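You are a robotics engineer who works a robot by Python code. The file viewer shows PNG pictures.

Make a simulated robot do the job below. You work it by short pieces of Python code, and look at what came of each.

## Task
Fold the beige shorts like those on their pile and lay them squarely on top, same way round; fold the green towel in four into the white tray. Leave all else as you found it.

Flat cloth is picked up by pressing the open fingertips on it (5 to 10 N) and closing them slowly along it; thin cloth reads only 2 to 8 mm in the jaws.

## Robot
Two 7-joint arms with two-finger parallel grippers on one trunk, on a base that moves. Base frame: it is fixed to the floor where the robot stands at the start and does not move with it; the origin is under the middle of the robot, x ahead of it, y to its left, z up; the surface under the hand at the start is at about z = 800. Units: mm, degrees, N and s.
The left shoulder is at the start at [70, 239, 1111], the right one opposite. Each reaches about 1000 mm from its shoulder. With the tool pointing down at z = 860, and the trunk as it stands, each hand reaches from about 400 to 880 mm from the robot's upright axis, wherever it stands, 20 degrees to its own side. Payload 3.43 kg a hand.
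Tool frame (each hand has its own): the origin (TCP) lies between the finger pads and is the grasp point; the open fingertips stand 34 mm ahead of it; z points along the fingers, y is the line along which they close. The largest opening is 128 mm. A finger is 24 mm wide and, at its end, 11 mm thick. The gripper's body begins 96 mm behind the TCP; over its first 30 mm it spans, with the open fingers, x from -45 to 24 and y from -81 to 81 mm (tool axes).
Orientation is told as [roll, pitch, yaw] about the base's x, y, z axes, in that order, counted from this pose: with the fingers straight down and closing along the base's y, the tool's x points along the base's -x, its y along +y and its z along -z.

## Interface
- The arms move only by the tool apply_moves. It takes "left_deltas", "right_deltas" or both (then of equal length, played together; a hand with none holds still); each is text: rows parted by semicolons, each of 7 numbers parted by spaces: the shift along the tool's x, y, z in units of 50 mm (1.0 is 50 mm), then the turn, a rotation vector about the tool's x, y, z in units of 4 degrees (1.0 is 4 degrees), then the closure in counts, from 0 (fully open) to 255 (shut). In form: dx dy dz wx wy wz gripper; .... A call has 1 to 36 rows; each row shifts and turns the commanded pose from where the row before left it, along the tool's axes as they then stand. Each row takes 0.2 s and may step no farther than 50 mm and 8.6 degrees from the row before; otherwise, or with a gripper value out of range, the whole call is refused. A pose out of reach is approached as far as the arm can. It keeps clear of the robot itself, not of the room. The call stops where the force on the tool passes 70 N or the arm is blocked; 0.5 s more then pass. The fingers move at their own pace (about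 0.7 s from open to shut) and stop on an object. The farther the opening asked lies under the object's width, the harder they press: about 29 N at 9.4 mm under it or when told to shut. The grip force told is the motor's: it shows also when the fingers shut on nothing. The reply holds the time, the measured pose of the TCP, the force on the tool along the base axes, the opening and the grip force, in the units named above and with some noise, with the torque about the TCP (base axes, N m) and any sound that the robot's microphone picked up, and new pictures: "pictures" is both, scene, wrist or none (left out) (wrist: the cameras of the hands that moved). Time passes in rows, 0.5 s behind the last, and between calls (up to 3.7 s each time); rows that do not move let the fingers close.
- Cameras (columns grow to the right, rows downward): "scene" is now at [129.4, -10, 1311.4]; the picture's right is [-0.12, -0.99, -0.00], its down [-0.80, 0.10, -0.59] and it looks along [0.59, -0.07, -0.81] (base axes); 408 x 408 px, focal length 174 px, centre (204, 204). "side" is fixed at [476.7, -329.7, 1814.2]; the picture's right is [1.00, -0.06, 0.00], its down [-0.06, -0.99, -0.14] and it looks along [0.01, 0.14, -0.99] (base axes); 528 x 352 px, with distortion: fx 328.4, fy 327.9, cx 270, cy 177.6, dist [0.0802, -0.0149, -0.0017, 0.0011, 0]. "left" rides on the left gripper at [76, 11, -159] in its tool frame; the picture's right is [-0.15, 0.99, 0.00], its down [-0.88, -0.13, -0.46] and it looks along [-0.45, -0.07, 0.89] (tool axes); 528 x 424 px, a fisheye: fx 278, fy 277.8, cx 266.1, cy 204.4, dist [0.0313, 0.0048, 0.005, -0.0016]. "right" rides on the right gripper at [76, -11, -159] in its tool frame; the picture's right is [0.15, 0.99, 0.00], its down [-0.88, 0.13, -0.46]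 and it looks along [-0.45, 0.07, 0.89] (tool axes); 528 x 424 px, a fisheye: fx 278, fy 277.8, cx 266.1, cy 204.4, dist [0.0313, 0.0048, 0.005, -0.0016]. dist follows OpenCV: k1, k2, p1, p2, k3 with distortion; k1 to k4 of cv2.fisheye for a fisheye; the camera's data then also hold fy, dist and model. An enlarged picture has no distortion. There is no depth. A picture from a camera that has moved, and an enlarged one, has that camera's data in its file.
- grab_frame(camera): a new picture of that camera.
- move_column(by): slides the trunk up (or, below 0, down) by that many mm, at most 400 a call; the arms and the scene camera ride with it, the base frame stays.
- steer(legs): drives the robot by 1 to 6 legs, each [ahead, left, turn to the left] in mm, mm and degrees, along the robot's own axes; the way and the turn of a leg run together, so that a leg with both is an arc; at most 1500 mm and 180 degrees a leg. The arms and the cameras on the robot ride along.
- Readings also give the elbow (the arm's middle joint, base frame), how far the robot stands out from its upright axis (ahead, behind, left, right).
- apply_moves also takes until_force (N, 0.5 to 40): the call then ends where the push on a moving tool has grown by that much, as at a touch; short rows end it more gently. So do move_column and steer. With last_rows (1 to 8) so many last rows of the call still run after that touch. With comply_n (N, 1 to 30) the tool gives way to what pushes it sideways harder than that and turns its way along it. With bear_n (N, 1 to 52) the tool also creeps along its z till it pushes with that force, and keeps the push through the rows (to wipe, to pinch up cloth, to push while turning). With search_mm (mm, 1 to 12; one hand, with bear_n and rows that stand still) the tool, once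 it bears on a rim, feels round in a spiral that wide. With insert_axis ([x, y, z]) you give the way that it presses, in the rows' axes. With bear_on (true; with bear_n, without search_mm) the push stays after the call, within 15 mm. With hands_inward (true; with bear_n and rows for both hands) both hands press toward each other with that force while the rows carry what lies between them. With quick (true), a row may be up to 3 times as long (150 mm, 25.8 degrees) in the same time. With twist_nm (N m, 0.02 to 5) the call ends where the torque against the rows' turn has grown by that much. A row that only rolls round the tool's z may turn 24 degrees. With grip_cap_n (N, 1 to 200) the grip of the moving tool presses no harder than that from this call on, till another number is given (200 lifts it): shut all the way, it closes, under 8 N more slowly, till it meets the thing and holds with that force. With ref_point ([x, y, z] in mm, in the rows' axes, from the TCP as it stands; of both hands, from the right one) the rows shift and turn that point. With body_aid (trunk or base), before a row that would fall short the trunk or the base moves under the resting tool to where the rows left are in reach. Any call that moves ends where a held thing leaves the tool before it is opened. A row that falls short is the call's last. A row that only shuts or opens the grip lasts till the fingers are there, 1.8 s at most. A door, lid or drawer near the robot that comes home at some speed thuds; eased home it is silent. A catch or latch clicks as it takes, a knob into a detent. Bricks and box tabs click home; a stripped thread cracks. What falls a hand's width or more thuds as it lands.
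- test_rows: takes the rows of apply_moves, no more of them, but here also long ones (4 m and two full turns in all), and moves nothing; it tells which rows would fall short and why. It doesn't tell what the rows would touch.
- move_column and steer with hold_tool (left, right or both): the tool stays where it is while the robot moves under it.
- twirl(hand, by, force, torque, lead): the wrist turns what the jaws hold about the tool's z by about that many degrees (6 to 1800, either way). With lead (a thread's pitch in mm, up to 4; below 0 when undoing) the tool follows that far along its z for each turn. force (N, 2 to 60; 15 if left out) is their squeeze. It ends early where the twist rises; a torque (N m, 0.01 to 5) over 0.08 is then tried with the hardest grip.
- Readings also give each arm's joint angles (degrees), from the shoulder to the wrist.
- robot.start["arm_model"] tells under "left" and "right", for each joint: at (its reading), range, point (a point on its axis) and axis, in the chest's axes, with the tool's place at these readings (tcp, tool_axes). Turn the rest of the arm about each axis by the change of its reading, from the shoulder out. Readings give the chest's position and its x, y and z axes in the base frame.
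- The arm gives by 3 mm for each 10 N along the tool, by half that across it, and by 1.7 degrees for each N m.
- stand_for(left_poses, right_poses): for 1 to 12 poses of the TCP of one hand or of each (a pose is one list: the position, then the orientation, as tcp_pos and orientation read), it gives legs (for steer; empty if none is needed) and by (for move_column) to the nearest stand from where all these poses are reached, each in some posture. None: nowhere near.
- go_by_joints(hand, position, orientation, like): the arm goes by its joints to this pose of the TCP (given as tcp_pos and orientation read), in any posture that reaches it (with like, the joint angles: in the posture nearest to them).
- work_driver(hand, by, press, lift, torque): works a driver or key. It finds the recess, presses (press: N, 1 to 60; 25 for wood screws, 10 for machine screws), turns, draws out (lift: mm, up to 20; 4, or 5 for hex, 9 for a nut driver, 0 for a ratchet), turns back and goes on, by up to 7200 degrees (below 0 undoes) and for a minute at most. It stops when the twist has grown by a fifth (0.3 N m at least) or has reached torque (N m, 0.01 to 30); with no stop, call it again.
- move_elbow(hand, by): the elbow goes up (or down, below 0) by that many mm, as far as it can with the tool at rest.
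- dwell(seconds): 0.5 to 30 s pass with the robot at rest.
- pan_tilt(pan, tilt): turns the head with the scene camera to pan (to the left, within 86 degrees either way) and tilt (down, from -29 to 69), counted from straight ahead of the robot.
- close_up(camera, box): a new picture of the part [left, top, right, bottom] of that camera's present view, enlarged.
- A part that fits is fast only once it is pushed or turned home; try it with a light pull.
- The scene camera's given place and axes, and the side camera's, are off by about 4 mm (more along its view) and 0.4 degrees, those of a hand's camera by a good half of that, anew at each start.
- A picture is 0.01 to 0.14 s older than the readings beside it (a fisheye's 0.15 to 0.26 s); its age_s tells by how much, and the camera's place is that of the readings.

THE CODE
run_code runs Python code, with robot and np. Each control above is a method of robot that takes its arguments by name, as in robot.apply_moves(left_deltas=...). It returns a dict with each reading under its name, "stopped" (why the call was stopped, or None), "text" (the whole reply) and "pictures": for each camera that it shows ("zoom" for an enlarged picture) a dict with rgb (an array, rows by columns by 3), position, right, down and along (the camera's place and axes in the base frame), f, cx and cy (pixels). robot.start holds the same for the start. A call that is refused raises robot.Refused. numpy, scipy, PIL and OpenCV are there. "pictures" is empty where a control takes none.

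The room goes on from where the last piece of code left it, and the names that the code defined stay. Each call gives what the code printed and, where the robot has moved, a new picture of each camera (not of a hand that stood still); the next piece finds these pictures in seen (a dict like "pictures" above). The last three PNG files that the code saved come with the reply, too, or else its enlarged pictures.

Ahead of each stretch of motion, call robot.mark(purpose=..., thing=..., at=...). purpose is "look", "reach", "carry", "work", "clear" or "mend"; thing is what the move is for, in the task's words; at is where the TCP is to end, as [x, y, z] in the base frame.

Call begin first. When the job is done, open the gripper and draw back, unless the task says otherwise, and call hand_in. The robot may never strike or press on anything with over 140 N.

Request:
begin()

```text
The code runs in /workdir/runs/start0.
t: 0.0
left_tcp_pos: [705.6, 109.2, 962.0]
left_orientation: [0.1, 0.0, 0.0]
left_wrist_force: [0.0, 0.0, 0.0]
left_wrist_torque: [0.0, 0.0, 0.0]
left_finger_gap: 127.8
left_grasp_force: 0.1
left_joint angles: [95.5, 20.9, -85.3, 74.7, 93.1, -97.7, 54.3]
left_elbow: [480.0, 362.0, 1154.0]
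right_tcp_pos: [441.2, -279.4, 999.7]
right_orientation: [0.0, 0.1, 0.1]
right_wrist_force: [0.0, 0.0, 0.0]
right_wrist_torque: [0.0, 0.0, 0.0]
right_finger_gap: 127.8
right_grasp_force: 0.0
right_joint angles: [106.9, 58.5, -87.3, 130.3, -72.2, 97.2, -106.9]
right_elbow: [310.0, -588.0, 1186.0]
trunk travel left (down, up): [-591.0, 349.0]
robot x, y, heading: [3.0, -1.1, -0.1]
stands out: [760.0, 300.0, 440.0, 660.0]
chest position: [4.7, -1.0, 1111.0]
chest axes: [[1.0, 0.0, -0.0043], [0.0, 1.0, 0.0009], [0.0043, -0.0009, 1.0]]
head pan, tilt: [-6.8, 53.5]
at 0 s; pictures: scene, right, left, side
```

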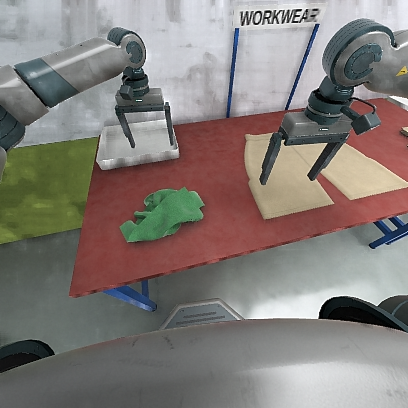

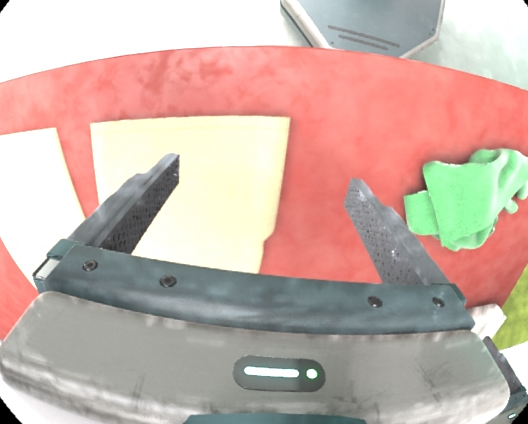

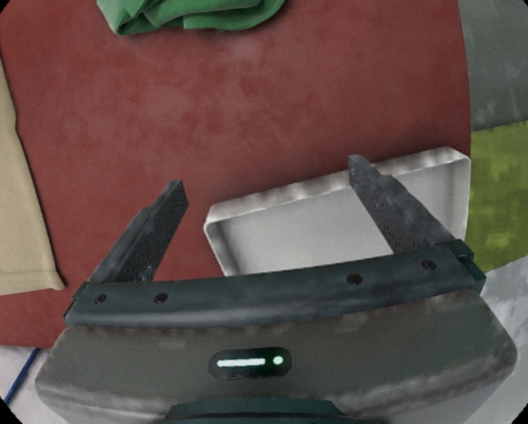

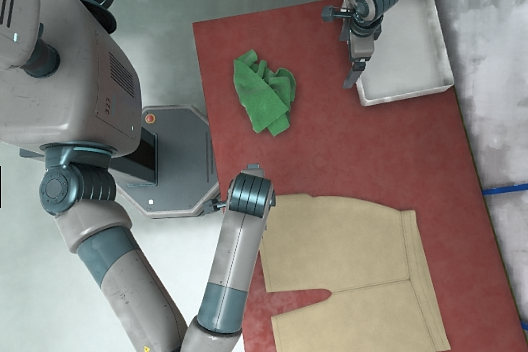

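```python
print(robot.start.keys())
print(robot.start['text'])
for k,p in robot.start['pictures'].items():
    print(k,{a:(b if a!='rgb' else b.shape) for a,b in p.items()})
print(robot.start['arm_model'])
r=robot.close_up(camera='side',box=[200,20,330,150])
r=robot.close_up(camera='side',box=[230,160,528,352])
r=robot.close_up(camera='scene',box=[208,60,408,260])
```

```text
dict_keys(['stopped', 'text', 't', 'left_tcp_pos', 'left_orientation', 'left_wrist_force', 'left_wrist_torque', 'left_finger_gap', 'left_grasp_force', 'left_joint angles', 'left_elbow', 'right_tcp_pos', 'right_orientation', 'right_wrist_force', 'right_wrist_torque', 'right_finger_gap', 'right_grasp_force', 'right_joint angles', 'right_elbow', 'trunk travel left (down, up)', 'robot x, y, heading', 'stands out', 'chest position', 'chest axes', 'head pan, tilt', 'pictures', 'arm_model'])
t: 0.0
left_tcp_pos: [705.6, 109.2, 962.0]
left_orientation: [0.1, 0.0, 0.0]
left_wrist_force: [0.0, 0.0, 0.0]
left_wrist_torque: [0.0, 0.0, 0.0]
left_finger_gap: 127.8
left_grasp_force: 0.1
left_joint angles: [95.5, 20.9, -85.3, 74.7, 93.1, -97.7, 54.3]
left_elbow: [480.0, 362.0, 1154.0]
right_tcp_pos: [441.2, -279.4, 999.7]
right_orientation: [0.0, 0.1, 0.1]
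right_wrist_force: [0.0, 0.0, 0.0]
right_wrist_torque: [0.0, 0.0, 0.0]
right_finger_gap: 127.8
right_grasp_force: 0.0
right_joint angles: [106.9, 58.5, -87.3, 130.3, -72.2, 97.2, -106.9]
right_elbow: [310.0, -588.0, 1186.0]
trunk travel left (down, up): [-591.0, 349.0]
robot x, y, heading: [3.0, -1.1, -0.1]
stands out: [760.0, 300.0, 440.0, 660.0]
chest position: [4.7, -1.0, 1111.0]
chest axes: [[1.0, 0.0, -0.0043], [0.0, 1.0, 0.0009], [0.0043, -0.0009, 1.0]]
head pan, tilt: [-6.8, 53.5]
scene {'position': array([ 129.4,  -10. , 1311.4]), 'right': array([-1.184e-01, -9.930e-01, -4.000e-04]), 'down': array([-0.8005,  0.0957, -0.5917]), 'along': array([ 0.5876, -0.0697, -0.8062]), 'f': 174.0, 'cx': 204.0, 'cy': 204.0, 'age_s': 0.089, 'rgb': (408, 408, 3)}
right {'position': array([ 365.4, -290.7, 1159.2]), 'right': array([-1.464e-01,  9.893e-01,  2.000e-04]), 'down': array([0.8812, 0.1304, 0.4545]), 'along': array([ 0.4496,  0.0667, -0.8907]), 'f': 278.0, 'cx': 266.1, 'cy': 204.4, 'fy': 277.8, 'dist': array([ 0.0313,  0.0048,  0.005 , -0.0016]), 'model': 'fisheye', 'age_s': 0.224, 'rgb': (424, 528, 3)}
left {'position': array([ 629. ,  120. , 1121.7]), 'right': array([0.1471, 0.9891, 0.0022]), 'down': array([ 0.8803, -0.1319,  0.4555]), 'along': array([ 0.4508, -0.0651, -0.8902]), 'f': 278.0, 'cx': 266.1, 'cy': 204.4, 'fy': 277.8, 'dist': array([ 0.0313,  0.0048,  0.005 , -0.0016]), 'model': 'fisheye', 'age_s': 0.195, 'rgb': (424, 528, 3)}
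side {'position': array([ 476.7, -329.7, 1814.2]), 'right': array([ 0.9985, -0.0556,  0.    ]), 'down': array([-0.0551, -0.9887, -0.1391]), 'along': array([ 0.0077,  0.1389, -0.9903]), 'f': 328.4, 'cx': 270.0, 'cy': 177.6, 'fy': 327.9, 'dist': array([ 0.0802, -0.0149, -0.0017,  0.0011,  0.    ]), 'model': 'radial', 'age_s': 0.103, 'rgb': (352, 528, 3)}
{'left': {'at': [95.55, 20.86, -85.31, 74.73, 93.09, -97.68, 54.3], 'range': [[-66.0, 170.0], [-23.0, 147.0], [-147.0, 147.0], [2.0, 144.0], [-164.0, 164.0], [-115.0, 115.0], [-172.0, 172.0]], 'point': [[65.3, 164.3, 0.5], [65.3, 240.5, 0.4], [184.7, 286.3, 12.5], [474.8, 362.7, 44.5], [563.3, 295.3, 61.4], [695.5, 111.1, 93.2], [695.9, 111.1, 38.2]], 'axis': [[0.0, -1.0, 0.0009], [-0.101, 0.0009, 0.9949], [-0.9297, -0.3562, -0.094], [0.1296, -0.0773, -0.9885], [-0.5775, 0.8045, -0.1386], [-0.8118, -0.5838, -0.0062], [-0.008, 0.0004, 1.0]], 'slides': [False, False, False, False, False, False, False], 'tcp': [697.4, 111.0, -142.8], 'tool_axes': [[-1.0, -0.0004, -0.008], [-0.0004, 1.0, -0.0004], [0.008, -0.0004, -1.0]]}, 'right': {'at': [106.93, 58.47, -87.3, 130.3, -72.2, 97.23, -106.91], 'range': [[-66.0, 170.0], [-23.0, 147.0], [-147.0, 147.0], [2.0, 144.0], [-164.0, 164.0], [-115.0, 115.0], [-172.0, 172.0]], 'point': [[65.3, -162.3, 0.8], [65.3, -238.4, 0.9], [129.5, -347.9, 20.8], [305.4, -586.5, 77.0], [365.6, -494.3, 100.6], [431.2, -276.9, 129.3], [431.5, -277.1, 74.3]], 'axis': [[0.0, -1.0, 0.0009], [0.2952, -0.0009, -0.9554], [0.4996, -0.8523, 0.1552], [-0.3333, -0.0238, 0.9425], [0.2867, 0.9498, 0.1253], [-0.9571, 0.2898, -0.0068], [0.0064, -0.0025, -1.0]], 'slides': [False, False, False, False, False, False, False], 'tcp': [432.7, -277.5, -106.7], 'tool_axes': [[-1.0, -0.0012, -0.0064], [-0.0012, 1.0, -0.0025], [0.0064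, -0.0025, -1.0]]}}
at 0 s; pictures: 002_zoom.png, 003_zoom.png, 004_zoom.png
```

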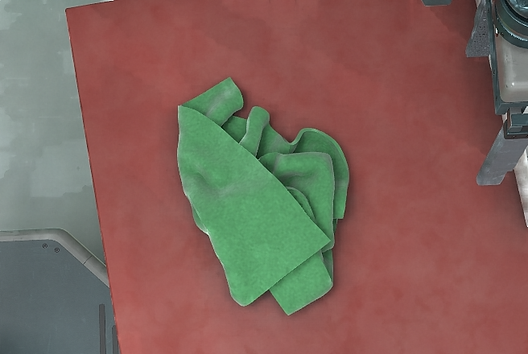

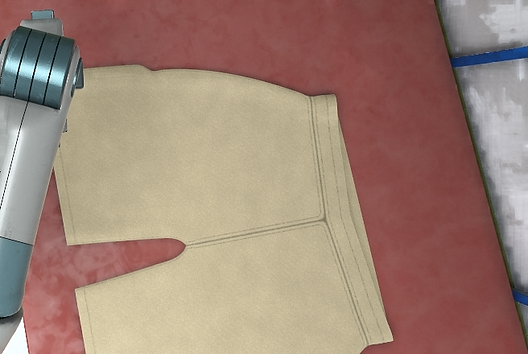

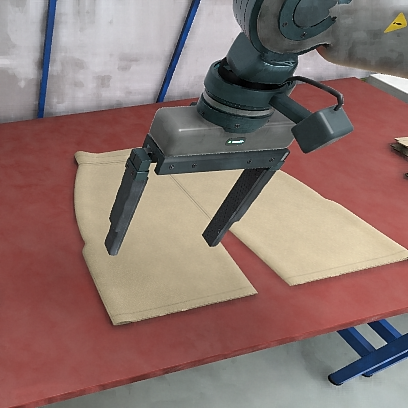

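```python
robot.mark(purpose='look',thing='pile of shorts',at=[441,-279,1000])
r=robot.pan_tilt(pan=-50,tilt=38)
print(r['text'])
sc1=r['pictures']['scene']
```

```text
t: 1.5
left_tcp_pos: [705.9, 109.4, 962.1]
left_orientation: [0.1, 0.1, 0.0]
left_wrist_force: [0.0, 0.3, 0.0]
left_wrist_torque: [-0.05, 0.01, 0.0]
left_finger_gap: 127.8
left_grasp_force: 0.1
left_joint angles: [95.6, 20.8, -85.3, 74.6, 93.1, -97.8, 54.2]
left_elbow: [480.0, 361.0, 1154.0]
right_tcp_pos: [441.5, -279.2, 999.6]
right_orientation: [0.0, 0.2, 0.1]
right_wrist_force: [0.0, 0.0, 0.0]
right_wrist_torque: [0.01, 0.0, 0.01]
right_finger_gap: 127.8
right_grasp_force: 0.1
right_joint angles: [106.9, 58.5, -87.3, 130.2, -72.2, 97.2, -107.0]
right_elbow: [311.0, -587.0, 1186.0]
trunk travel left (down, up): [-591.0, 349.0]
robot x, y, heading: [3.0, -1.1, -0.1]
stands out: [760.0, 300.0, 440.0, 660.0]
chest position: [4.7, -1.1, 1111.0]
chest axes: [[1.0, 0.0, -0.0043], [0.0, 1.0, 0.0009], [0.0043, -0.0009, 1.0]]
head pan, tilt: [-50.0, 38.0]
at 2 s; pictures: scene, side
```

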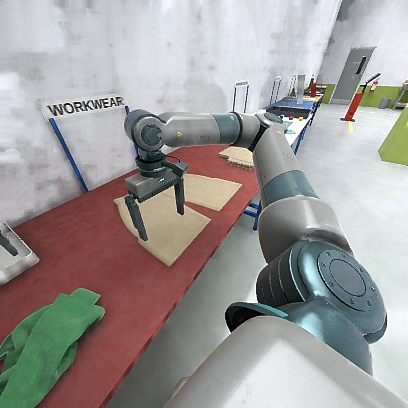

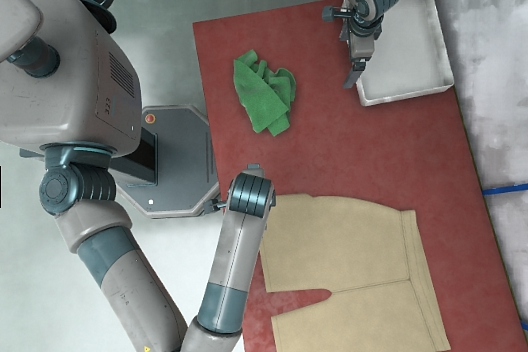

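```python
r=robot.close_up(camera='scene',box=[205,125,275,195])
r=robot.close_up(camera='scene',box=[100,130,270,300])
r=robot.close_up(camera='right',box=[0,80,300,320])
```

```text
at 2 s; pictures: 007_zoom.png, 008_zoom.png, 009_zoom.png
```

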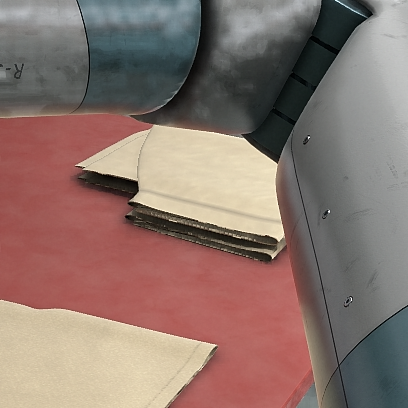

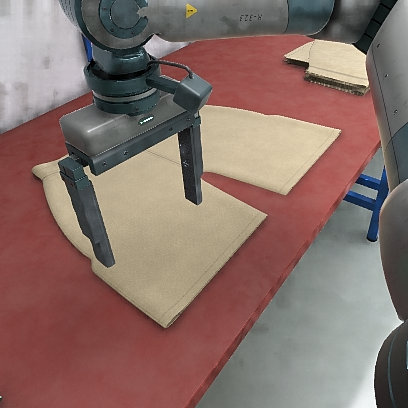

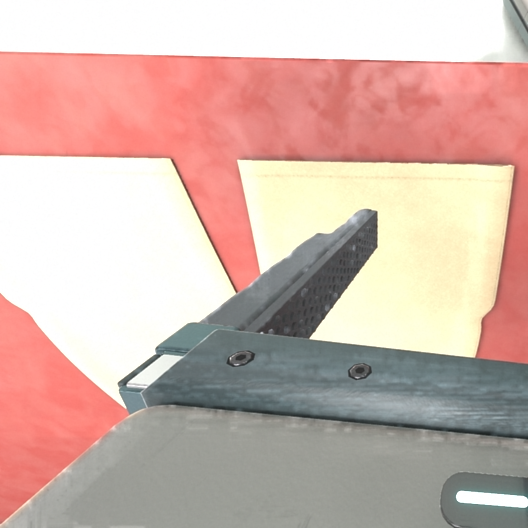

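```python
import cv2, numpy as np
from PIL import Image, ImageDraw
from scipy.spatial.transform import Rotation as Rot
np.set_printoptions(precision=1,suppress=True,linewidth=150)
def Kmat(p): return np.array([[p['f'],0,p['cx']],[0,p.get('fy',p['f']),p['cy']],[0,0,1.]])
def rays(p,uv):
    uv=np.array(uv,float).reshape(-1,1,2); K=Kmat(p)
    m=p.get('model')
    if m=='fisheye': n=cv2.fisheye.undistortPoints(uv,K,np.array(p['dist'],float))
    elif m is not None and 'dist' in p: n=cv2.undistortPoints(uv,K,np.array(p['dist'],float))
    else: n=(uv-[p['cx'],p['cy']])/[K[0,0],K[1,1]]
    n=n.reshape(-1,2)
    return n[:,:1]*p['right']+n[:,1:]*p['down']+p['along']
def unp(p,uv,z=800.):
    d=rays(p,uv); t=(z-p['position'][2])/d[:,2]
    return p['position']+d*t[:,None]
def proj(p,X):
    X=np.array(X,float).reshape(-1,3)-p['position']
    c=np.stack([X@p['right'],X@p['down'],X@p['along']],1); K=Kmat(p); m=p.get('model')
    if m=='fisheye':
        r=np.hypot(c[:,0],c[:,1])+1e-9; th=np.arctan2(r,c[:,2]); k=p['dist']
        td=th*(1+k[0]*th**2+k[1]*th**4+k[2]*th**6+k[3]*th**8)
        return np.stack([K[0,0]*td*c[:,0]/r+K[0,2],K[1,1]*td*c[:,1]/r+K[1,2]],1)
    x=c[:,0]/c[:,2]; y=c[:,1]/c[:,2]
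    if m is not None and 'dist' in p:
        k1,k2,p1,p2,k3=p['dist']; r2=x*x+y*y; f=1+k1*r2+k2*r2**2+k3*r2**3
        x,y=x*f+2*p1*x*y+p2*(r2+2*x*x), y*f+p1*(r2+2*y*y)+2*p2*x*y
    return np.stack([K[0,0]*x+K[0,2],K[1,1]*y+K[1,2]],1)
def tri(ps,uvs):
    A=np.zeros((3,3));b=np.zeros(3);L=[]
    for p,uv in zip(ps,uvs):
        d=rays(p,[uv])[0]; d/=np.linalg.norm(d); M=np.eye(3)-np.outer(d,d); A+=M;b+=M@p['position'];L.append((M,p['position']))
    X=np.linalg.solve(A,b); return X,[round(float(np.linalg.norm(M@(X-o))),1) for M,o in L]
S0=robot.start['pictures']
sd=S0['side']; sc0=S0['scene']
print('table corner',tri([sd,sc0],[(192.5,23),(70,296)]))
print('shorts hem inner L',tri([sd,sc0,sc1],[(266.5,292.5),(334.5,203.5),(211.5,219)]))
print('shorts hem inner R',tri([sd,sc0,sc1],[(272,317),(350.5,200),(219.5,211)]))
print('table front',unp(sd,[(192.5,23),(208,120),(244,340)]))
print('table back',unp(sd,[(455,90),(527,345)]))
print('table left',unp(sd,[(192.5,23),(320,1)]))
print('shorts',unp(sd,[(415,210),(450,349),(401,211),(309,195),(266.5,292.5),(272,317),(332,292),(409,279)]))
print('shorts sc1',unp(sc1,[(169.5,266.5),(211.5,219),(219.5,211),(242,184),(113,201)]))
print('pile',unp(sc1,[(205+127/5.83,125+219/5.83),(205+268/5.83,125+262/5.83),(205+78/5.83,125+180/5.83)]))
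print('towel',unp(sd,[(234,59),(252,49),(296,80),(274,136),(257,133)]))
print('tray',unp(sd,[(362,105),(454,86),(436,0)],840))
```

```text
table corner (array([253.6, 354.1, 768.7]), [1.9, 1.9])
shorts hem inner L (array([ 453.4, -531.4,  795.3]), [2.1, 2.8, 1.0])
shorts hem inner R (array([ 463.5, -603. ,  791.2]), [4.8, 3.1, 1.7])
table front [[ 260.   335.8  800. ]
 [ 298.     8.3  800. ]
 [ 383.6 -654.4  800. ]]
table back [[1080.3   57.7  800. ]
 [1168.5 -696.5  800. ]]
table left [[260.  335.8 800. ]
 [680.9 388.8 800. ]]
shorts [[ 917.3 -311.3  800. ]
 [ 961.2 -701.9  800. ]
 [ 875.6 -312.2  800. ]
 [ 601.9 -248.5  800. ]
 [ 455.1 -529.2  800. ]
 [ 467.4 -597.5  800. ]
 [ 647.6 -537.6  800. ]
 [ 874.5 -510.8  800. ]]
shorts sc1 [[ 415.5 -249.8  800. ]
 [ 451.6 -527.8  800. ]
 [ 456.6 -595.6  800. ]
 [ 499.  -876.3  800. ]
 [ 914.7 -311.   800. ]]
pile [[  730.  -1060.3   800. ]
 [  543.9 -1069.5   800. ]
 [  846.2 -1117.8   800. ]]
towel [[389.4 207.4 800. ]
 [449.4 238.2 800. ]
 [585.9 125.6 800. ]
 [504.6 -55.  800. ]
 [451.3 -42.3 800. ]]
tray [[ 777.4   15.2  840. ]
 [1055.    55.1  840. ]
 [1030.   334.8  840. ]]
at 2 s; pictures: none, as the robot has not moved
```

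```python
TH=np.radians(7.1)
U=np.array([np.cos(TH),np.sin(TH),0]);V=np.array([-np.sin(TH),np.cos(TH),0]);Z=np.array([0,0,1.])
def T(X): 
    X=np.array(X,float); return np.stack([X@U,X@V,X@Z],-1)
def B(t):
    t=np.array(t,float); return t[...,:1]*U+t[...,1:2]*V+t[...,2:3]*Z
print('feet',T(unp(sc0,[(372,247),(155,308)],20)),T(unp(sc1,[(255,229)],20)))
print('base',tri([sd,sc0],[(209,121),(177,305)]),tri([sd,sc0],[(218,194),(243,318)]))
for z in (150,250,300): print(z,unp(sd,[(209,121),(218,194),(190,217),(190,106)],z).tolist())
print('front edge',T(unp(sd,[(192.5,23),(208,120),(244,340)])))
print('front edge sc1',T(unp(sc1,[(108,407),(180,297),(258,187)])))
print('pile',T(unp(sc1,[(205+127/5.83,125+219/5.83),(205+268/5.83,125+262/5.83),(205+78/5.83,125+180/5.83)])))
print('shorts sc1',T(unp(sc1,[(169.5,266.5),(211.5,219),(219.5,211),(242,184),(113,201)])))
print('shorts',T(unp(sd,[(415,210),(450,349),(401,211),(309,195),(266.5,292.5),(272,317),(332,292),(409,279)])))
```

```text
feet [[  329.3 -1423.5    20. ]
 [  321.4   249.7    20. ]] [[  338.1 -1423.7    20. ]]
base (array([238.8, 101.2, 477.4]), [11.7, 11.7]) (array([ 197.7, -195.4,  228.1]), [41.8, 41.8])
150 [[188.39884999007666, 219.3602047721493, 150.0], [221.50033617832798, -165.6961000117739, 150.0], [78.32593768210046, -273.45265673429526, 150.0], [92.47496789621607, 305.0537346479277, 150.0]]
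250 [[205.72255807864315, 186.3677636729937, 250.0], [236.83501132684813, -175.55091914338223, 250.0], [102.26380947142263, -276.8324994975271, 250.0], [115.56263957652999, 266.9120608918931, 250.0]]
300 [[214.3844121229264, 169.8715431234158, 300.0], [244.5023489011082, -180.47832870918643, 300.0], [114.23274536608369, -278.52242087914306, 300.0], [127.10647541668686, 247.84122401387577, 300.0]]
front edge [[ 299.5  301.1  800. ]
 [ 296.7  -28.5  800. ]
 [ 299.7 -696.8  800. ]]
front edge sc1 [[ 274.6    2.6  800. ]
 [ 288.  -240.6  800. ]
 [ 297.9 -950.8  800. ]]
pile [[  593.3 -1142.4   800. ]
 [  407.5 -1128.5   800. ]
 [  701.6 -1213.8   800. ]]
shorts sc1 [[ 381.4 -299.2  800. ]
 [ 382.9 -579.5  800. ]
 [ 379.5 -647.4  800. ]
 [ 386.9 -931.3  800. ]
 [ 869.2 -421.7  800. ]]
shorts [[ 871.7 -422.2  800. ]
 [ 867.1 -815.4  800. ]
 [ 830.3 -418.   800. ]
 [ 566.6 -321.   800. ]
 [ 386.2 -581.4  800. ]
 [ 389.9 -650.7  800. ]
 [ 576.1 -613.5  800. ]
 [ 804.7 -614.9  800. ]]
at 2 s; pictures: none, as the robot has not moved
```

```python
def ortho(p,u0,u1,v0,v1,z=800.,s=1.0,grid=50,name=None):
    # top view in table frame: up = +u, left = +v
    W=int((v1-v0)*s);H=int((u1-u0)*s)
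    vv,uu=np.meshgrid(v1-(np.arange(W)+.5)/s,u1-(np.arange(H)+.5)/s)
    X=B(np.stack([uu,vv,np.full_like(uu,z)],-1).reshape(-1,3))
    uv=proj(p,X).astype(np.float32).reshape(H,W,2)
    im=cv2.remap(np.ascontiguousarray(p['rgb']),uv[...,0],uv[...,1],cv2.INTER_CUBIC)
    if grid:
        im=im.copy(); ov=im.copy()
        for u in range(int(np.ceil(u0/grid))*grid,int(u1),grid):
            y=int((u1-u)*s); cv2.line(ov,(0,y),(W,y),(0,255,255),1); cv2.putText(im,str(u),(2,y-2),0,0.35,(255,255,255),1)
        for v in range(int(np.ceil(v0/grid))*grid,int(v1),grid):
            x=int((v1-v)*s); cv2.line(ov,(x,0),(x,H),(0,255,255),1)
            if s*grid>=45 or (v//grid)%2==0: cv2.putText(im,str(v),(x+2,10),0,0.35,(255,255,255),1)
        im=cv2.addWeighted(im,0.8,ov,0.2,0)
    if name: Image.fromarray(im).save(name)
    return im
zp=robot.close_up(camera='scene',box=[205,125,273,193])['pictures']['zoom']
Image.fromarray(zp['rgb']).resize((1020,1020),Image.LANCZOS).save('a.png')
ortho(zp,350,800,-1500,-1050,z=830,s=2,name='b.png');
```

```text
at 2 s; pictures: a.png, b.png
```

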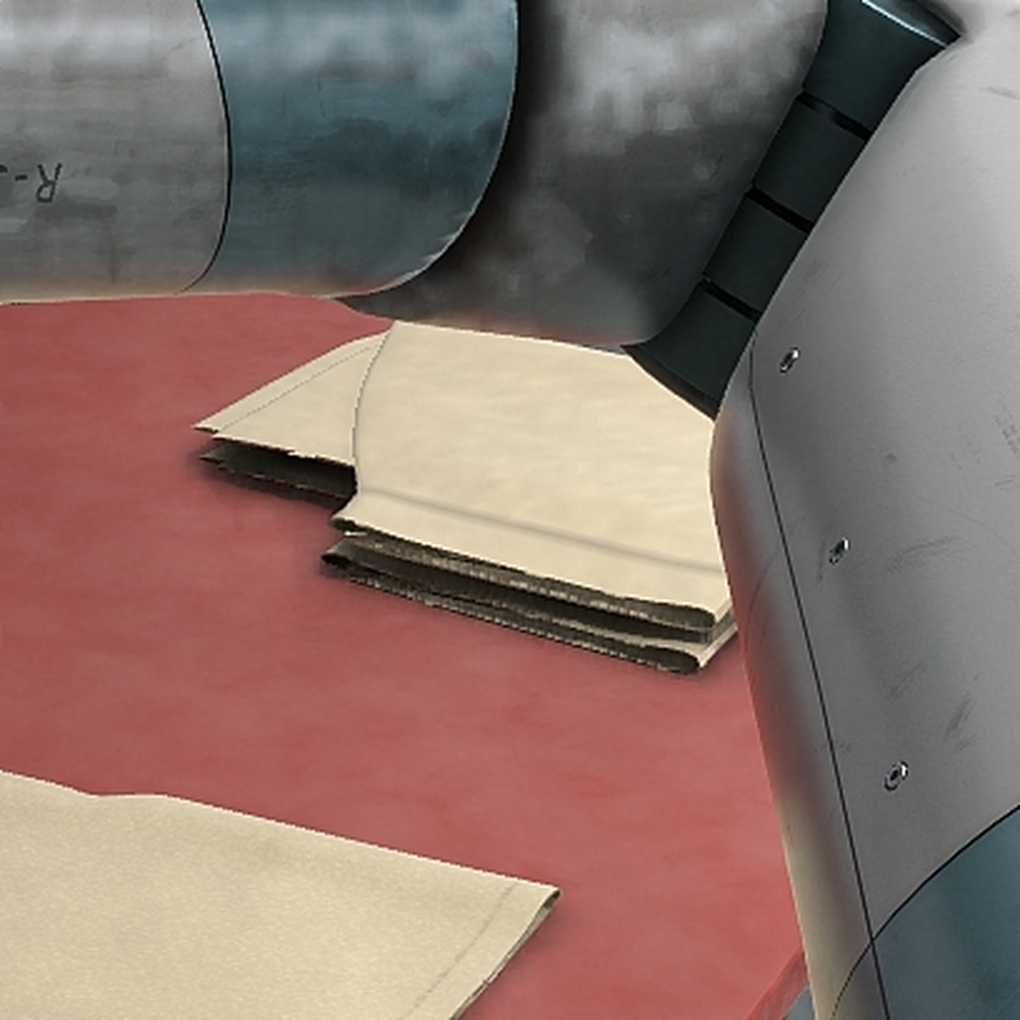

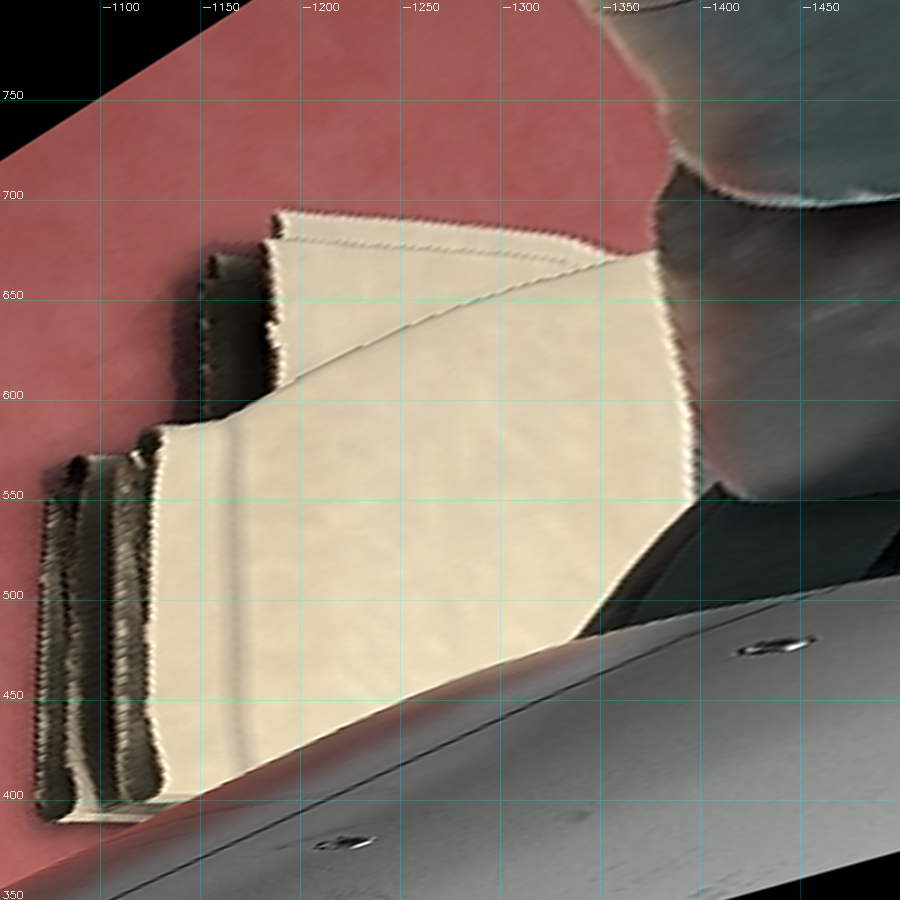

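```python
from scipy.optimize import least_squares
AM=robot.start['arm_model']
def fk(h,q,allp=False):
    m=AM[h]; R=np.eye(3); t=np.zeros(3); P=[]
    for i in range(7):
        a=np.array(m['axis'][i]);a=a/np.linalg.norm(a); p=np.array(m['point'][i])
        P.append(R@p+t)
        Ri=Rot.from_rotvec(a*np.radians(q[i]-m['at'][i])).as_matrix()
        t=t+R@(p-Ri@p); R=R@Ri
    pos=R@np.array(m['tcp'])+t; ax=R@np.array(m['tool_axes']).T
    return (pos,ax,np.array(P)) if allp else (pos,ax)
R0=np.diag([-1.,1,-1])
def Rrpy(o): return Rot.from_euler('xyz',o,degrees=True).as_matrix()@R0
def rpy(R): return Rot.from_matrix(R@R0.T).as_euler('xyz',degrees=True)
def Rz(a): return Rot.from_euler('z',a,degrees=True).as_matrix()
RT=Rz(7.1)
def ik(h,pos,R,q0,w=0.02):
    rg=np.array(AM[h]['range']); q0=np.clip(q0,rg[:,0]+1.5,rg[:,1]-1.5)
    def f(q):
        p,a=fk(h,q); return np.r_[p-pos,Rot.from_matrix(a@R.T).as_rotvec()*300,w*(q-q0)]
    s=least_squares(f,q0,bounds=(rg[:,0]+1,rg[:,1]-1),max_nfev=60)
    return s.x,np.linalg.norm(s.fun[:6])
def chk(h,poses,stand,zc=1111,q=None):
    # poses in table frame: (pos,R) ; stand=(u,v,heading rel. table)
    q=np.array(AM[h]['at'] if q is None else q,float); Rs=Rz(stand[2])
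    for pos,R in poses:
        q,e=ik(h,Rs.T@(np.array(pos,float)-[stand[0],stand[1],zc]),Rs.T@R,q)
        el=Rs@fk(h,q,True)[2][3]+[stand[0],stand[1],zc]
        print(h,np.array(pos),'err %.1f'%e,q.round(0),'elbow',el.round(0))
    return q
st=(0,-560,-40)
chk('left',[((850,-795,835),Rrpy([0,0,0])),((850,-615,1000),Rrpy([-20,0,0])),((850,-450,835),Rrpy([-45,0,0])),((600,-340,835),Rrpy([0,0,-90])),((850,-450,835),Rrpy([0,0,0]))],st)
chk('right',[((410,-905,835),Rrpy([0,0,0])),((410,-615,1090),Rrpy([-20,0,0])),((410,-340,835),Rrpy([-45,0,0])),((600,-590,835),Rrpy([0,0,90])),((850,-590,835),Rrpy([0,0,0]))],st)
print(Rrpy([-45,0,0])[:,2])
```

```text
left [ 850 -795  835] err 0.0 [ 86.  25. -89.  36.  88. -87.  50.] elbow [ 610. -557. 1088.]
left [ 850 -615 1000] err 0.0 [ 94.  60. -78.  70.  99. -89.  52.] elbow [ 618. -304. 1135.]
left [ 850 -450  835] err 0.0 [ 67.  81. -81.  69. 137. -61.  11.] elbow [ 545. -158. 1078.]
left [ 600 -340  835] err 0.0 [ 63. 103. -76. 128.  87. -77. -25.] elbow [ 433.  -56. 1148.]
left [ 850 -450  835] err 0.0 [ 75.  69. -74.  75.  84. -90.  45.] elbow [ 591. -233. 1072.]
right [ 410 -905  835] err 0.0 [  90.   17.  -96.  104.  -92.   84. -133.] elbow [  157. -1126.  1108.]
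right [ 410 -615 1090] err 1.3 [ 130.  -22.  -90.   87.  -59.   96. -115.] elbow [ 243. -826. 1363.]
right [ 410 -340  835] err 307.3 [  61.  -22.  -93.  106. -126.  114. -103.] elbow [ 276. -854.  923.]
right [ 600 -590  835] err 159.0 [ 108.  -22. -116.   97. -101.   48. -171.] elbow [ 303. -880. 1216.]
right [ 850 -590  835] err 218.7 [  84.  -22.  -90.   52.  -98.   64. -145.] elbow [ 313. -885. 1071.]
[ 0.  -0.7 -0.7]
at 2 s; pictures: none, as the robot has not moved
```

```python
import time
for h in AM:
    m=AM[h]; m['_a']=np.array(m['axis'])/np.linalg.norm(m['axis'],axis=1)[:,None]; m['_p']=np.array(m['point'])
    m['_K']=[np.array([[0,-a[2],a[1]],[a[2],0,-a[0]],[-a[1],a[0],0]]) for a in m['_a']]
def fk2(h,q):
    m=AM[h]; R=np.eye(3); t=np.zeros(3); P=[];A=[]
    for i in range(7):
        p=m['_p'][i]; P.append(R@p+t); A.append(R@m['_a'][i]); K=m['_K'][i]; th=np.radians(q[i]-m['at'][i])
        Ri=np.eye(3)+np.sin(th)*K+(1-np.cos(th))*K@K
        t=t+R@(p-Ri@p); R=R@Ri
    return R@np.array(m['tcp'])+t,R@np.array(m['tool_axes']).T,np.array(P),np.array(A)
def ik(h,pos,R,q0,it=40):
    rg=np.array(AM[h]['range']); q=np.array(q0,float); mid=rg.mean(1); hw=(rg[:,1]-rg[:,0])/2
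    for k in range(it):
        p,a,P,A=fk2(h,q); e=np.r_[pos-p,cv2.Rodrigues(R@a.T)[0].ravel()*300]
        J=np.vstack([np.cross(A,p-P).T,A.T*300])*np.pi/180
        Jp=J.T@np.linalg.inv(J@J.T+0.05*np.eye(6)); x=(q-mid)/hw
        dq=Jp@e
        if k<it-8: dq+=(np.eye(7)-Jp@J)@(-8*x**7)
        dq*=min(1,15/(abs(dq).max()+1e-9)); q=np.clip(q+dq,rg[:,0]+1,rg[:,1]-1)
    return q,np.linalg.norm(e)
def ev(h,poses,stand,zc=1111,q=None,pr=False):
    q=np.array(AM[h]['at'] if q is None else q,float); Rs=Rz(stand[2]); rg=np.array(AM[h]['range']); E=0;M=999
    for pos,R in poses:
        q,e=ik(h,Rs.T@(np.array(pos,float)-[stand[0],stand[1],zc]),Rs.T@R,q)
        E=max(E,e); M=min(M,np.minimum(q-rg[:,0],rg[:,1]-q).min())
        if pr: print(h,np.array(pos),'err %.1f'%e,q.round(0),'elbow',(Rs@fk2(h,q)[2][3]+[stand[0],stand[1],zc]).round(0))
    return round(E),round(M)
PL=[((850,-795,835),Rrpy([0,0,0])),((850,-615,1000),Rrpy([-20,0,0])),((850,-450,835),Rrpy([-40,0,0]))]
PR=[((410,-905,835),Rrpy([0,0,0])),((410,-615,1090),Rrpy([-20,0,0])),((410,-310,835),Rrpy([-40,0,0]))]
t0=time.time()
for zc in (1111,1250):
  for hd in (-30,-15,0):
    for u0 in (0,60):
        print(zc,hd,u0,[(v0,ev('left',PL,(u0,v0,hd),zc),ev('right',PR,(u0,v0,hd),zc)) for v0 in (-600,-500,-400,-300)])
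print(time.time()-t0)
```

```text
1111 -30 0 [(-600, (1, 8), (490, 1)), (-500, (49, 16), (365, 1)), (-400, (104, 16), (237, 1)), (-300, (166, 16), (110, 1))]
1111 -30 60 [(-600, (0, 29), (468, 1)), (-500, (6, 13), (345, 1)), (-400, (64, 16), (220, 1)), (-300, (128, 13), (100, 1))]
1111 -15 0 [(-600, (60, 16), (384, 1)), (-500, (762, 1), (242, 1)), (-400, (166, 7), (106, 1)), (-300, (248, 7), (4, 1))]
1111 -15 60 [(-600, (14, 14), (366, 1)), (-500, (64, 8), (231, 1)), (-400, (140, 7), (103, 1)), (-300, (236, 7), (9, 1))]
1111 0 0 [(-600, (150, 1), (254, 1)), (-500, (247, 1), (97, 1)), (-400, (348, 7), (0, 2)), (-300, (450, 6), (0, 8))]
1111 0 60 [(-600, (139, 6), (243, 1)), (-500, (245, 6), (101, 1)), (-400, (350, 6), (1, 1)), (-300, (449, 6), (0, 6))]
1250 -30 0 [(-600, (21, 16), (513, 1)), (-500, (69, 16), (379, 1)), (-400, (124, 16), (243, 1)), (-300, (185, 16), (108, 1))]
1250 -30 60 [(-600, (0, 37), (481, 1)), (-500, (25, 16), (348, 1)), (-400, (83, 16), (218, 1)), (-300, (147, 14), (92, 1))]
1250 -15 0 [(-600, (79, 14), (418, 1)), (-500, (127, 11), (263, 1)), (-400, (743, 1), (111, 1)), (-300, (264, 1), (1, 1))]
1250 -15 60 [(-600, (32, 15), (389, 1)), (-500, (84, 9), (241, 1)), (-400, (156, 7), (101, 1)), (-300, (250, 7), (4, 1))]
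1250 0 0 [(-600, (164, 4), (295, 1)), (-500, (260, 2), (115, 1)), (-400, (362, 7), (0, 2)), (-300, (464, 7), (0, 7))]
1250 0 60 [(-600, (148, 7), (271, 1)), (-500, (254, 6), (108, 1)), (-400, (356, 1), (10, 1)), (-300, (457, 6), (32, 1))]
2.0117275714874268
at 2 s; pictures: none, as the robot has not moved
```

```python
def skel(h,q):
    p,a,P,A=fk2(h,q); pts=[P[1],P[3],P[5],p-96*a[:,2],p+34*a[:,2]]
    return np.vstack([np.linspace(pts[i],pts[i+1],8) for i in range(4)])
def both(pl,pr,stand,zc=1111,ql=None,qr=None):
    Rs=Rz(stand[2]); o=np.array([stand[0],stand[1],zc]); out=[];qs=[]
    for h,(pos,R),q in (('left',pl,ql),('right',pr,qr)):
        q,e=ik(h,Rs.T@(np.array(pos,float)-o),Rs.T@R,AM[h]['at'] if q is None else q); rg=np.array(AM[h]['range'])
        out+=[round(e),round(np.minimum(q-rg[:,0],rg[:,1]-q).min())]; qs.append(q)
    d=np.linalg.norm(skel('left',qs[0])[:,None]-skel('right',qs[1])[None],axis=2).min()
    return out+[round(d)]
PL[2]=((850,-450,835),Rrpy([-35,0,0]));PR[2]=((410,-320,835),Rrpy([-35,0,0]))
for hd in (-40,-30,-20,-10):
    for u0 in (0,60):
        print(hd,u0,'S',[(v0,both(PL[0],PR[0],(u0,v0,hd))) for v0 in (-800,-700,-600,-500)])
        print('      E',[(v0,both(PL[2],PR[2],(u0,v0,hd))) for v0 in (-300,-200,-100,0)])
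```

```text
-40 0 S [(-800, [0, 29, 0, 13, 294]), (-700, [0, 29, 0, 25, 359]), (-600, [0, 28, 0, 34, 399]), (-500, [12, 16, 0, 30, 360])]
      E [(-300, [0, 52, 160, 1, 227]), (-200, [0, 51, 47, 1, 170]), (-100, [0, 38, 0, 6, 166]), (0, [29, 16, 0, 18, 171])]
-40 60 S [(-800, [0, 29, 0, 16, 285]), (-700, [0, 29, 0, 26, 367]), (-600, [0, 29, 0, 27, 433]), (-500, [0, 28, 0, 32, 428])]
      E [(-300, [0, 57, 139, 1, 213]), (-200, [0, 55, 33, 1, 178]), (-100, [0, 55, 0, 8, 207]), (0, [0, 35, 0, 20, 231])]
-30 0 S [(-800, [0, 29, 0, 23, 312]), (-700, [0, 28, 0, 30, 360]), (-600, [1, 8, 0, 30, 309]), (-500, [49, 16, 0, 33, 361])]
      E [(-300, [0, 48, 79, 1, 152]), (-200, [0, 40, 0, 3, 126]), (-100, [16, 16, 0, 15, 135]), (0, [73, 16, 0, 22, 177])]
-30 60 S [(-800, [0, 29, 0, 22, 317]), (-700, [0, 29, 0, 18, 387]), (-600, [0, 29, 0, 19, 423]), (-500, [6, 13, 0, 24, 368])]
      E [(-300, [0, 52, 71, 1, 161]), (-200, [0, 52, 0, 4, 161]), (-100, [0, 40, 0, 16, 200]), (0, [24, 16, 0, 20, 196])]
-20 0 S [(-800, [0, 28, 0, 26, 307]), (-700, [0, 9, 0, 22, 279]), (-600, [40, 16, 0, 22, 334]), (-500, [88, 16, 0, 27, 359])]
      E [(-300, [0, 37, 6, 1, 78]), (-200, [12, 16, 0, 12, 91]), (-100, [59, 16, 0, 22, 134]), (0, [118, 14, 0, 21, 171])]
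-20 60 S [(-800, [0, 29, 0, 15, 335]), (-700, [0, 29, 0, 11, 388]), (-600, [0, 23, 0, 11, 371]), (-500, [45, 13, 0, 16, 373])]
      E [(-300, [0, 49, 10, 1, 119]), (-200, [0, 37, 0, 11, 154]), (-100, [7, 13, 0, 18, 150]), (0, [70, 11, 0, 13, 196])]
-10 0 S [(-800, [9, 16, 0, 18, 255]), (-700, [39, 16, 0, 14, 300]), (-600, [79, 11, 0, 14, 331]), (-500, [130, 7, 0, 19, 370])]
      E [(-300, [19, 16, 0, 9, 54]), (-200, [55, 16, 0, 21, 89]), (-100, [103, 9, 0, 21, 131]), (0, [164, 7, 0, 16, 193])]
-10 60 S [(-800, [0, 28, 0, 8, 332]), (-700, [0, 21, 0, 4, 345]), (-600, [33, 9, 0, 4, 346]), (-500, [104, 7, 0, 10, 403])]
      E [(-300, [0, 33, 0, 7, 100]), (-200, [0, 8, 0, 19, 95]), (-100, [52, 7, 0, 11, 150]), (0, [138, 7, 0, 6, 227])]
at 2 s; pictures: none, as the robot has not moved
```

```python
LAST={}
def upd(r,pr=True):
    global LAST
    LAST=r
    if pr:
        for h in ('left','right'):
            R=RT.T@Rrpy(r[h+'_orientation'])
            print(h,'T',T(r[h+'_tcp_pos']),'rpy',rpy(R),'F',r[h+'_wrist_force'],'gap',r[h+'_finger_gap'],'gf',r[h+'_grasp_force'],'q',np.round(r[h+'_joint angles']).astype(int).tolist())
        x,y,hd=r['robot x, y, heading']; print('t',r['t'],'stand',T([x,y,0])[:2],round(hd-7.1,1),'chest z',r['chest position'][2],'stopped',r['stopped'])
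        ex=[l for l in r['text'].split('\n') if not l.startswith(('left_','right_','t:','trunk travel','robot x','stands out','chest','head pan'))]
        if ex: print('\n'.join(ex))
    return r
robot.mark(purpose='reach',thing='beige shorts',at=B([640,-930,962]).tolist())
r=upd(robot.steer(legs=[[55,-420,0],[85,-122,-32.8]]))
r=upd(robot.pan_tilt(pan=5,tilt=47),False)
```

```text
left T [ 641.6 -932.5  962.1] rpy [  0.1   0.1 -40.6] F [0.6, 0.1, 0.1] gap 127.8 gf 0.2 q [96, 21, -85, 75, 93, -98, 54]
right T [  187.7 -1055.2  1000.5] rpy [ -0.1   0.1 -40.5] F [-0.3, -0.3, 0.4] gap 127.8 gf 0.1 q [107, 58, -87, 130, -72, 97, -107]
t 5.8 stand [  36.1 -561.3] -40.9 chest z 1111.0 stopped None
at 7 s; pictures: scene, right, left, side
```

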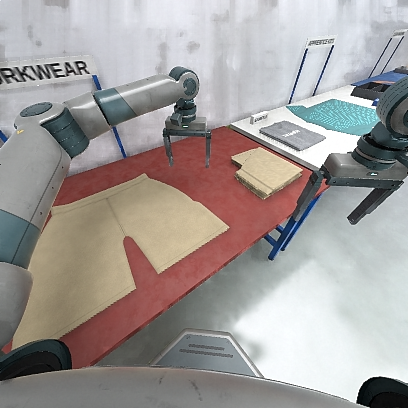

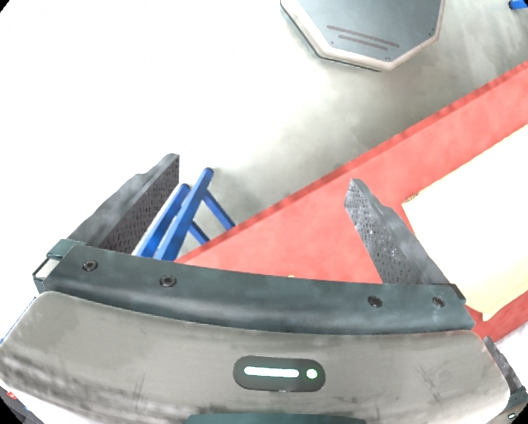

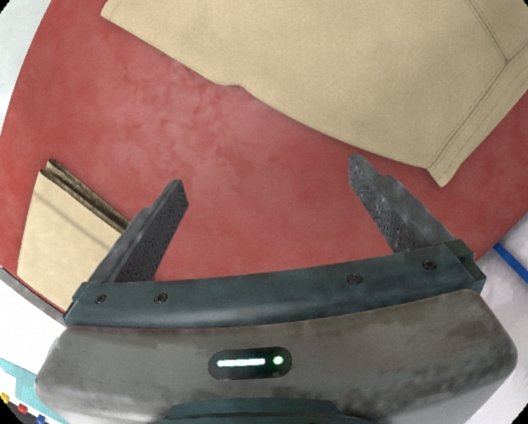

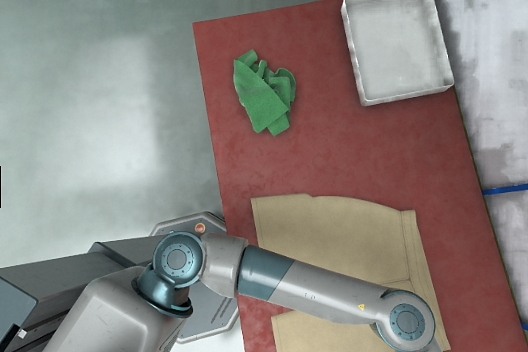

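```python
S1=dict(seen)
zp2=robot.close_up(camera='scene',box=[225,135,310,220])['pictures']['zoom']
Image.fromarray(zp2['rgb']).resize((1020,1020),Image.LANCZOS).save('a.png')
ortho(zp2,350,800,-1500,-1050,z=835,s=2,name='b.png');
zl=robot.close_up(camera='left',box=[0,140,180,320])['pictures']['zoom']
Image.fromarray(zl['rgb']).resize((900,900),Image.LANCZOS).save('c.png')
```

```text
at 7 s; pictures: a.png, b.png, c.png
```

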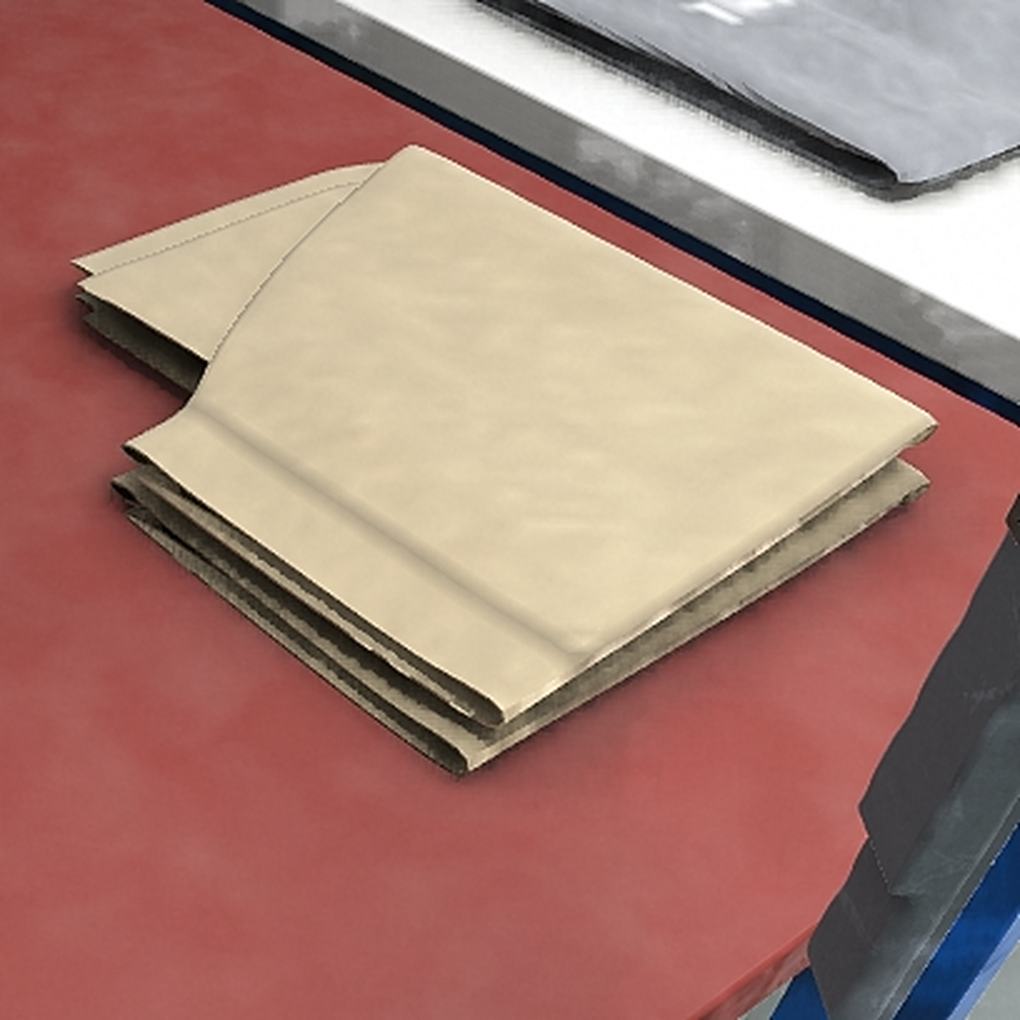

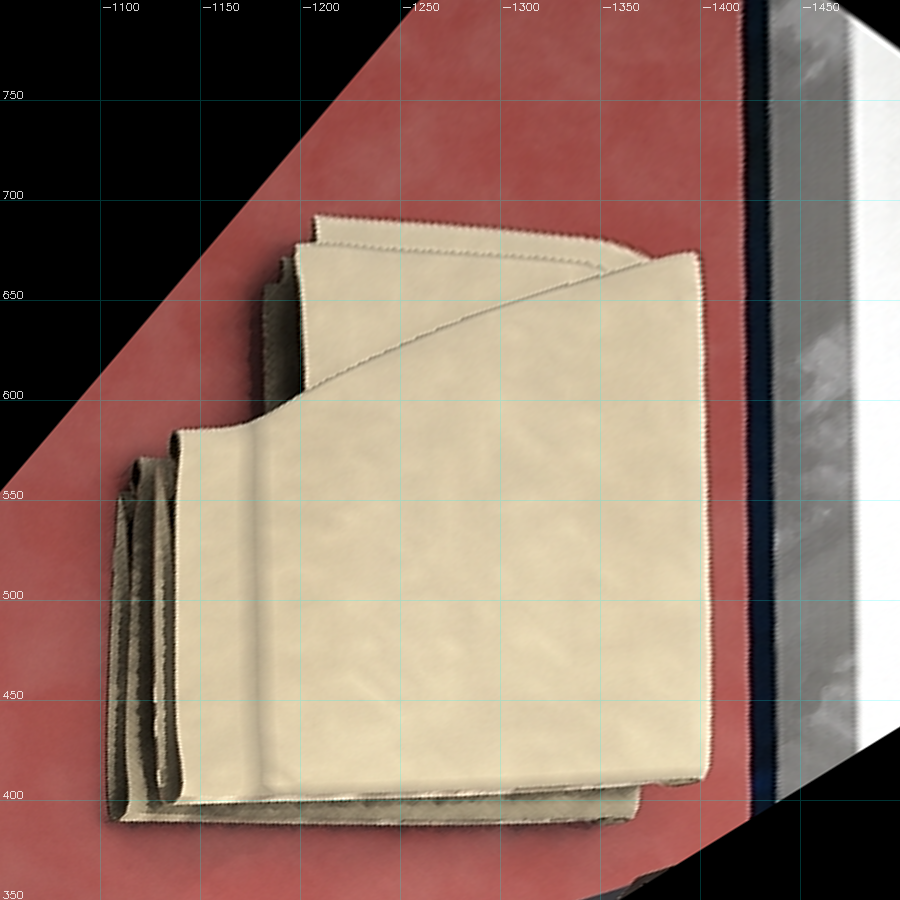

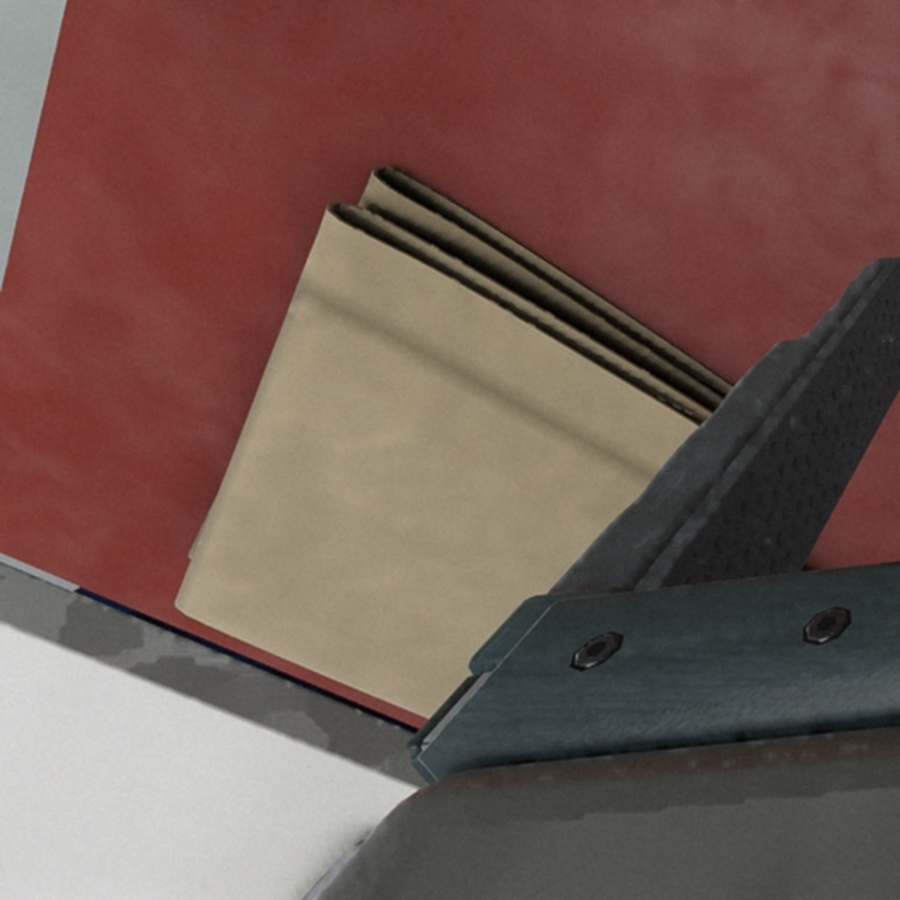

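```python
def tt(ps,uvs):
    X,e=tri(ps,uvs); return T(X),e
k=408/1020; k2=528/900
a=lambda x,y,s:((x+.5)*s-.5,(y+.5)*s-.5)
print('wb near',tt([zp2,zp,zl],[a(505,710,k),a(714,613,k),a(328,206,k2)]), tt([zp2,zl],[a(505,710,k),a(328,206,k2)]))
print('wb far',tt([zp2,zp],[a(124,446,k),a(332,517,k)]))
print('hem',tt([zp2,zp],[a(72,263,k),a(194,428,k)]))
print('fold near',tt([zp2,zl],[a(938,424,k),a(176,604,k2)]))
print('low wb near',tt([zp2,zp,zl],[a(470,760,k),a(698,657,k),a(374,171,k2)]))
zs=robot.close_up(camera='scene',box=[10,150,240,380])['pictures']['zoom']
i1=ortho(zs,330,930,-980,-260,z=800,s=1.2)
i2=ortho(S1['left'],330,930,-980,-260,z=800,s=1.2)
i3=ortho(sd,330,930,-980,-260,z=800,s=1.2)
Image.fromarray(i1).save('a.png');Image.fromarray(i2).save('b.png');Image.fromarray(i3).save('c.png')
```

```text
wb near (array([  411.2, -1161.5,   816.8]), [1.1, 1.6, 2.6]) (array([  411. , -1160.9,   818.5]), [1.7, 1.7])
wb far (array([  599.1, -1155. ,   817.7]), [0.1, 0.1])
hem (array([  720.7, -1238.3,   807.2]), [0.9, 0.9])
fold near (array([  418.3, -1426. ,   822.1]), [2.4, 2.4])
low wb near (array([  410.9, -1149.4,   800.1]), [1.3, 1.4, 2.7])
at 7 s; pictures: a.png, b.png, c.png
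```

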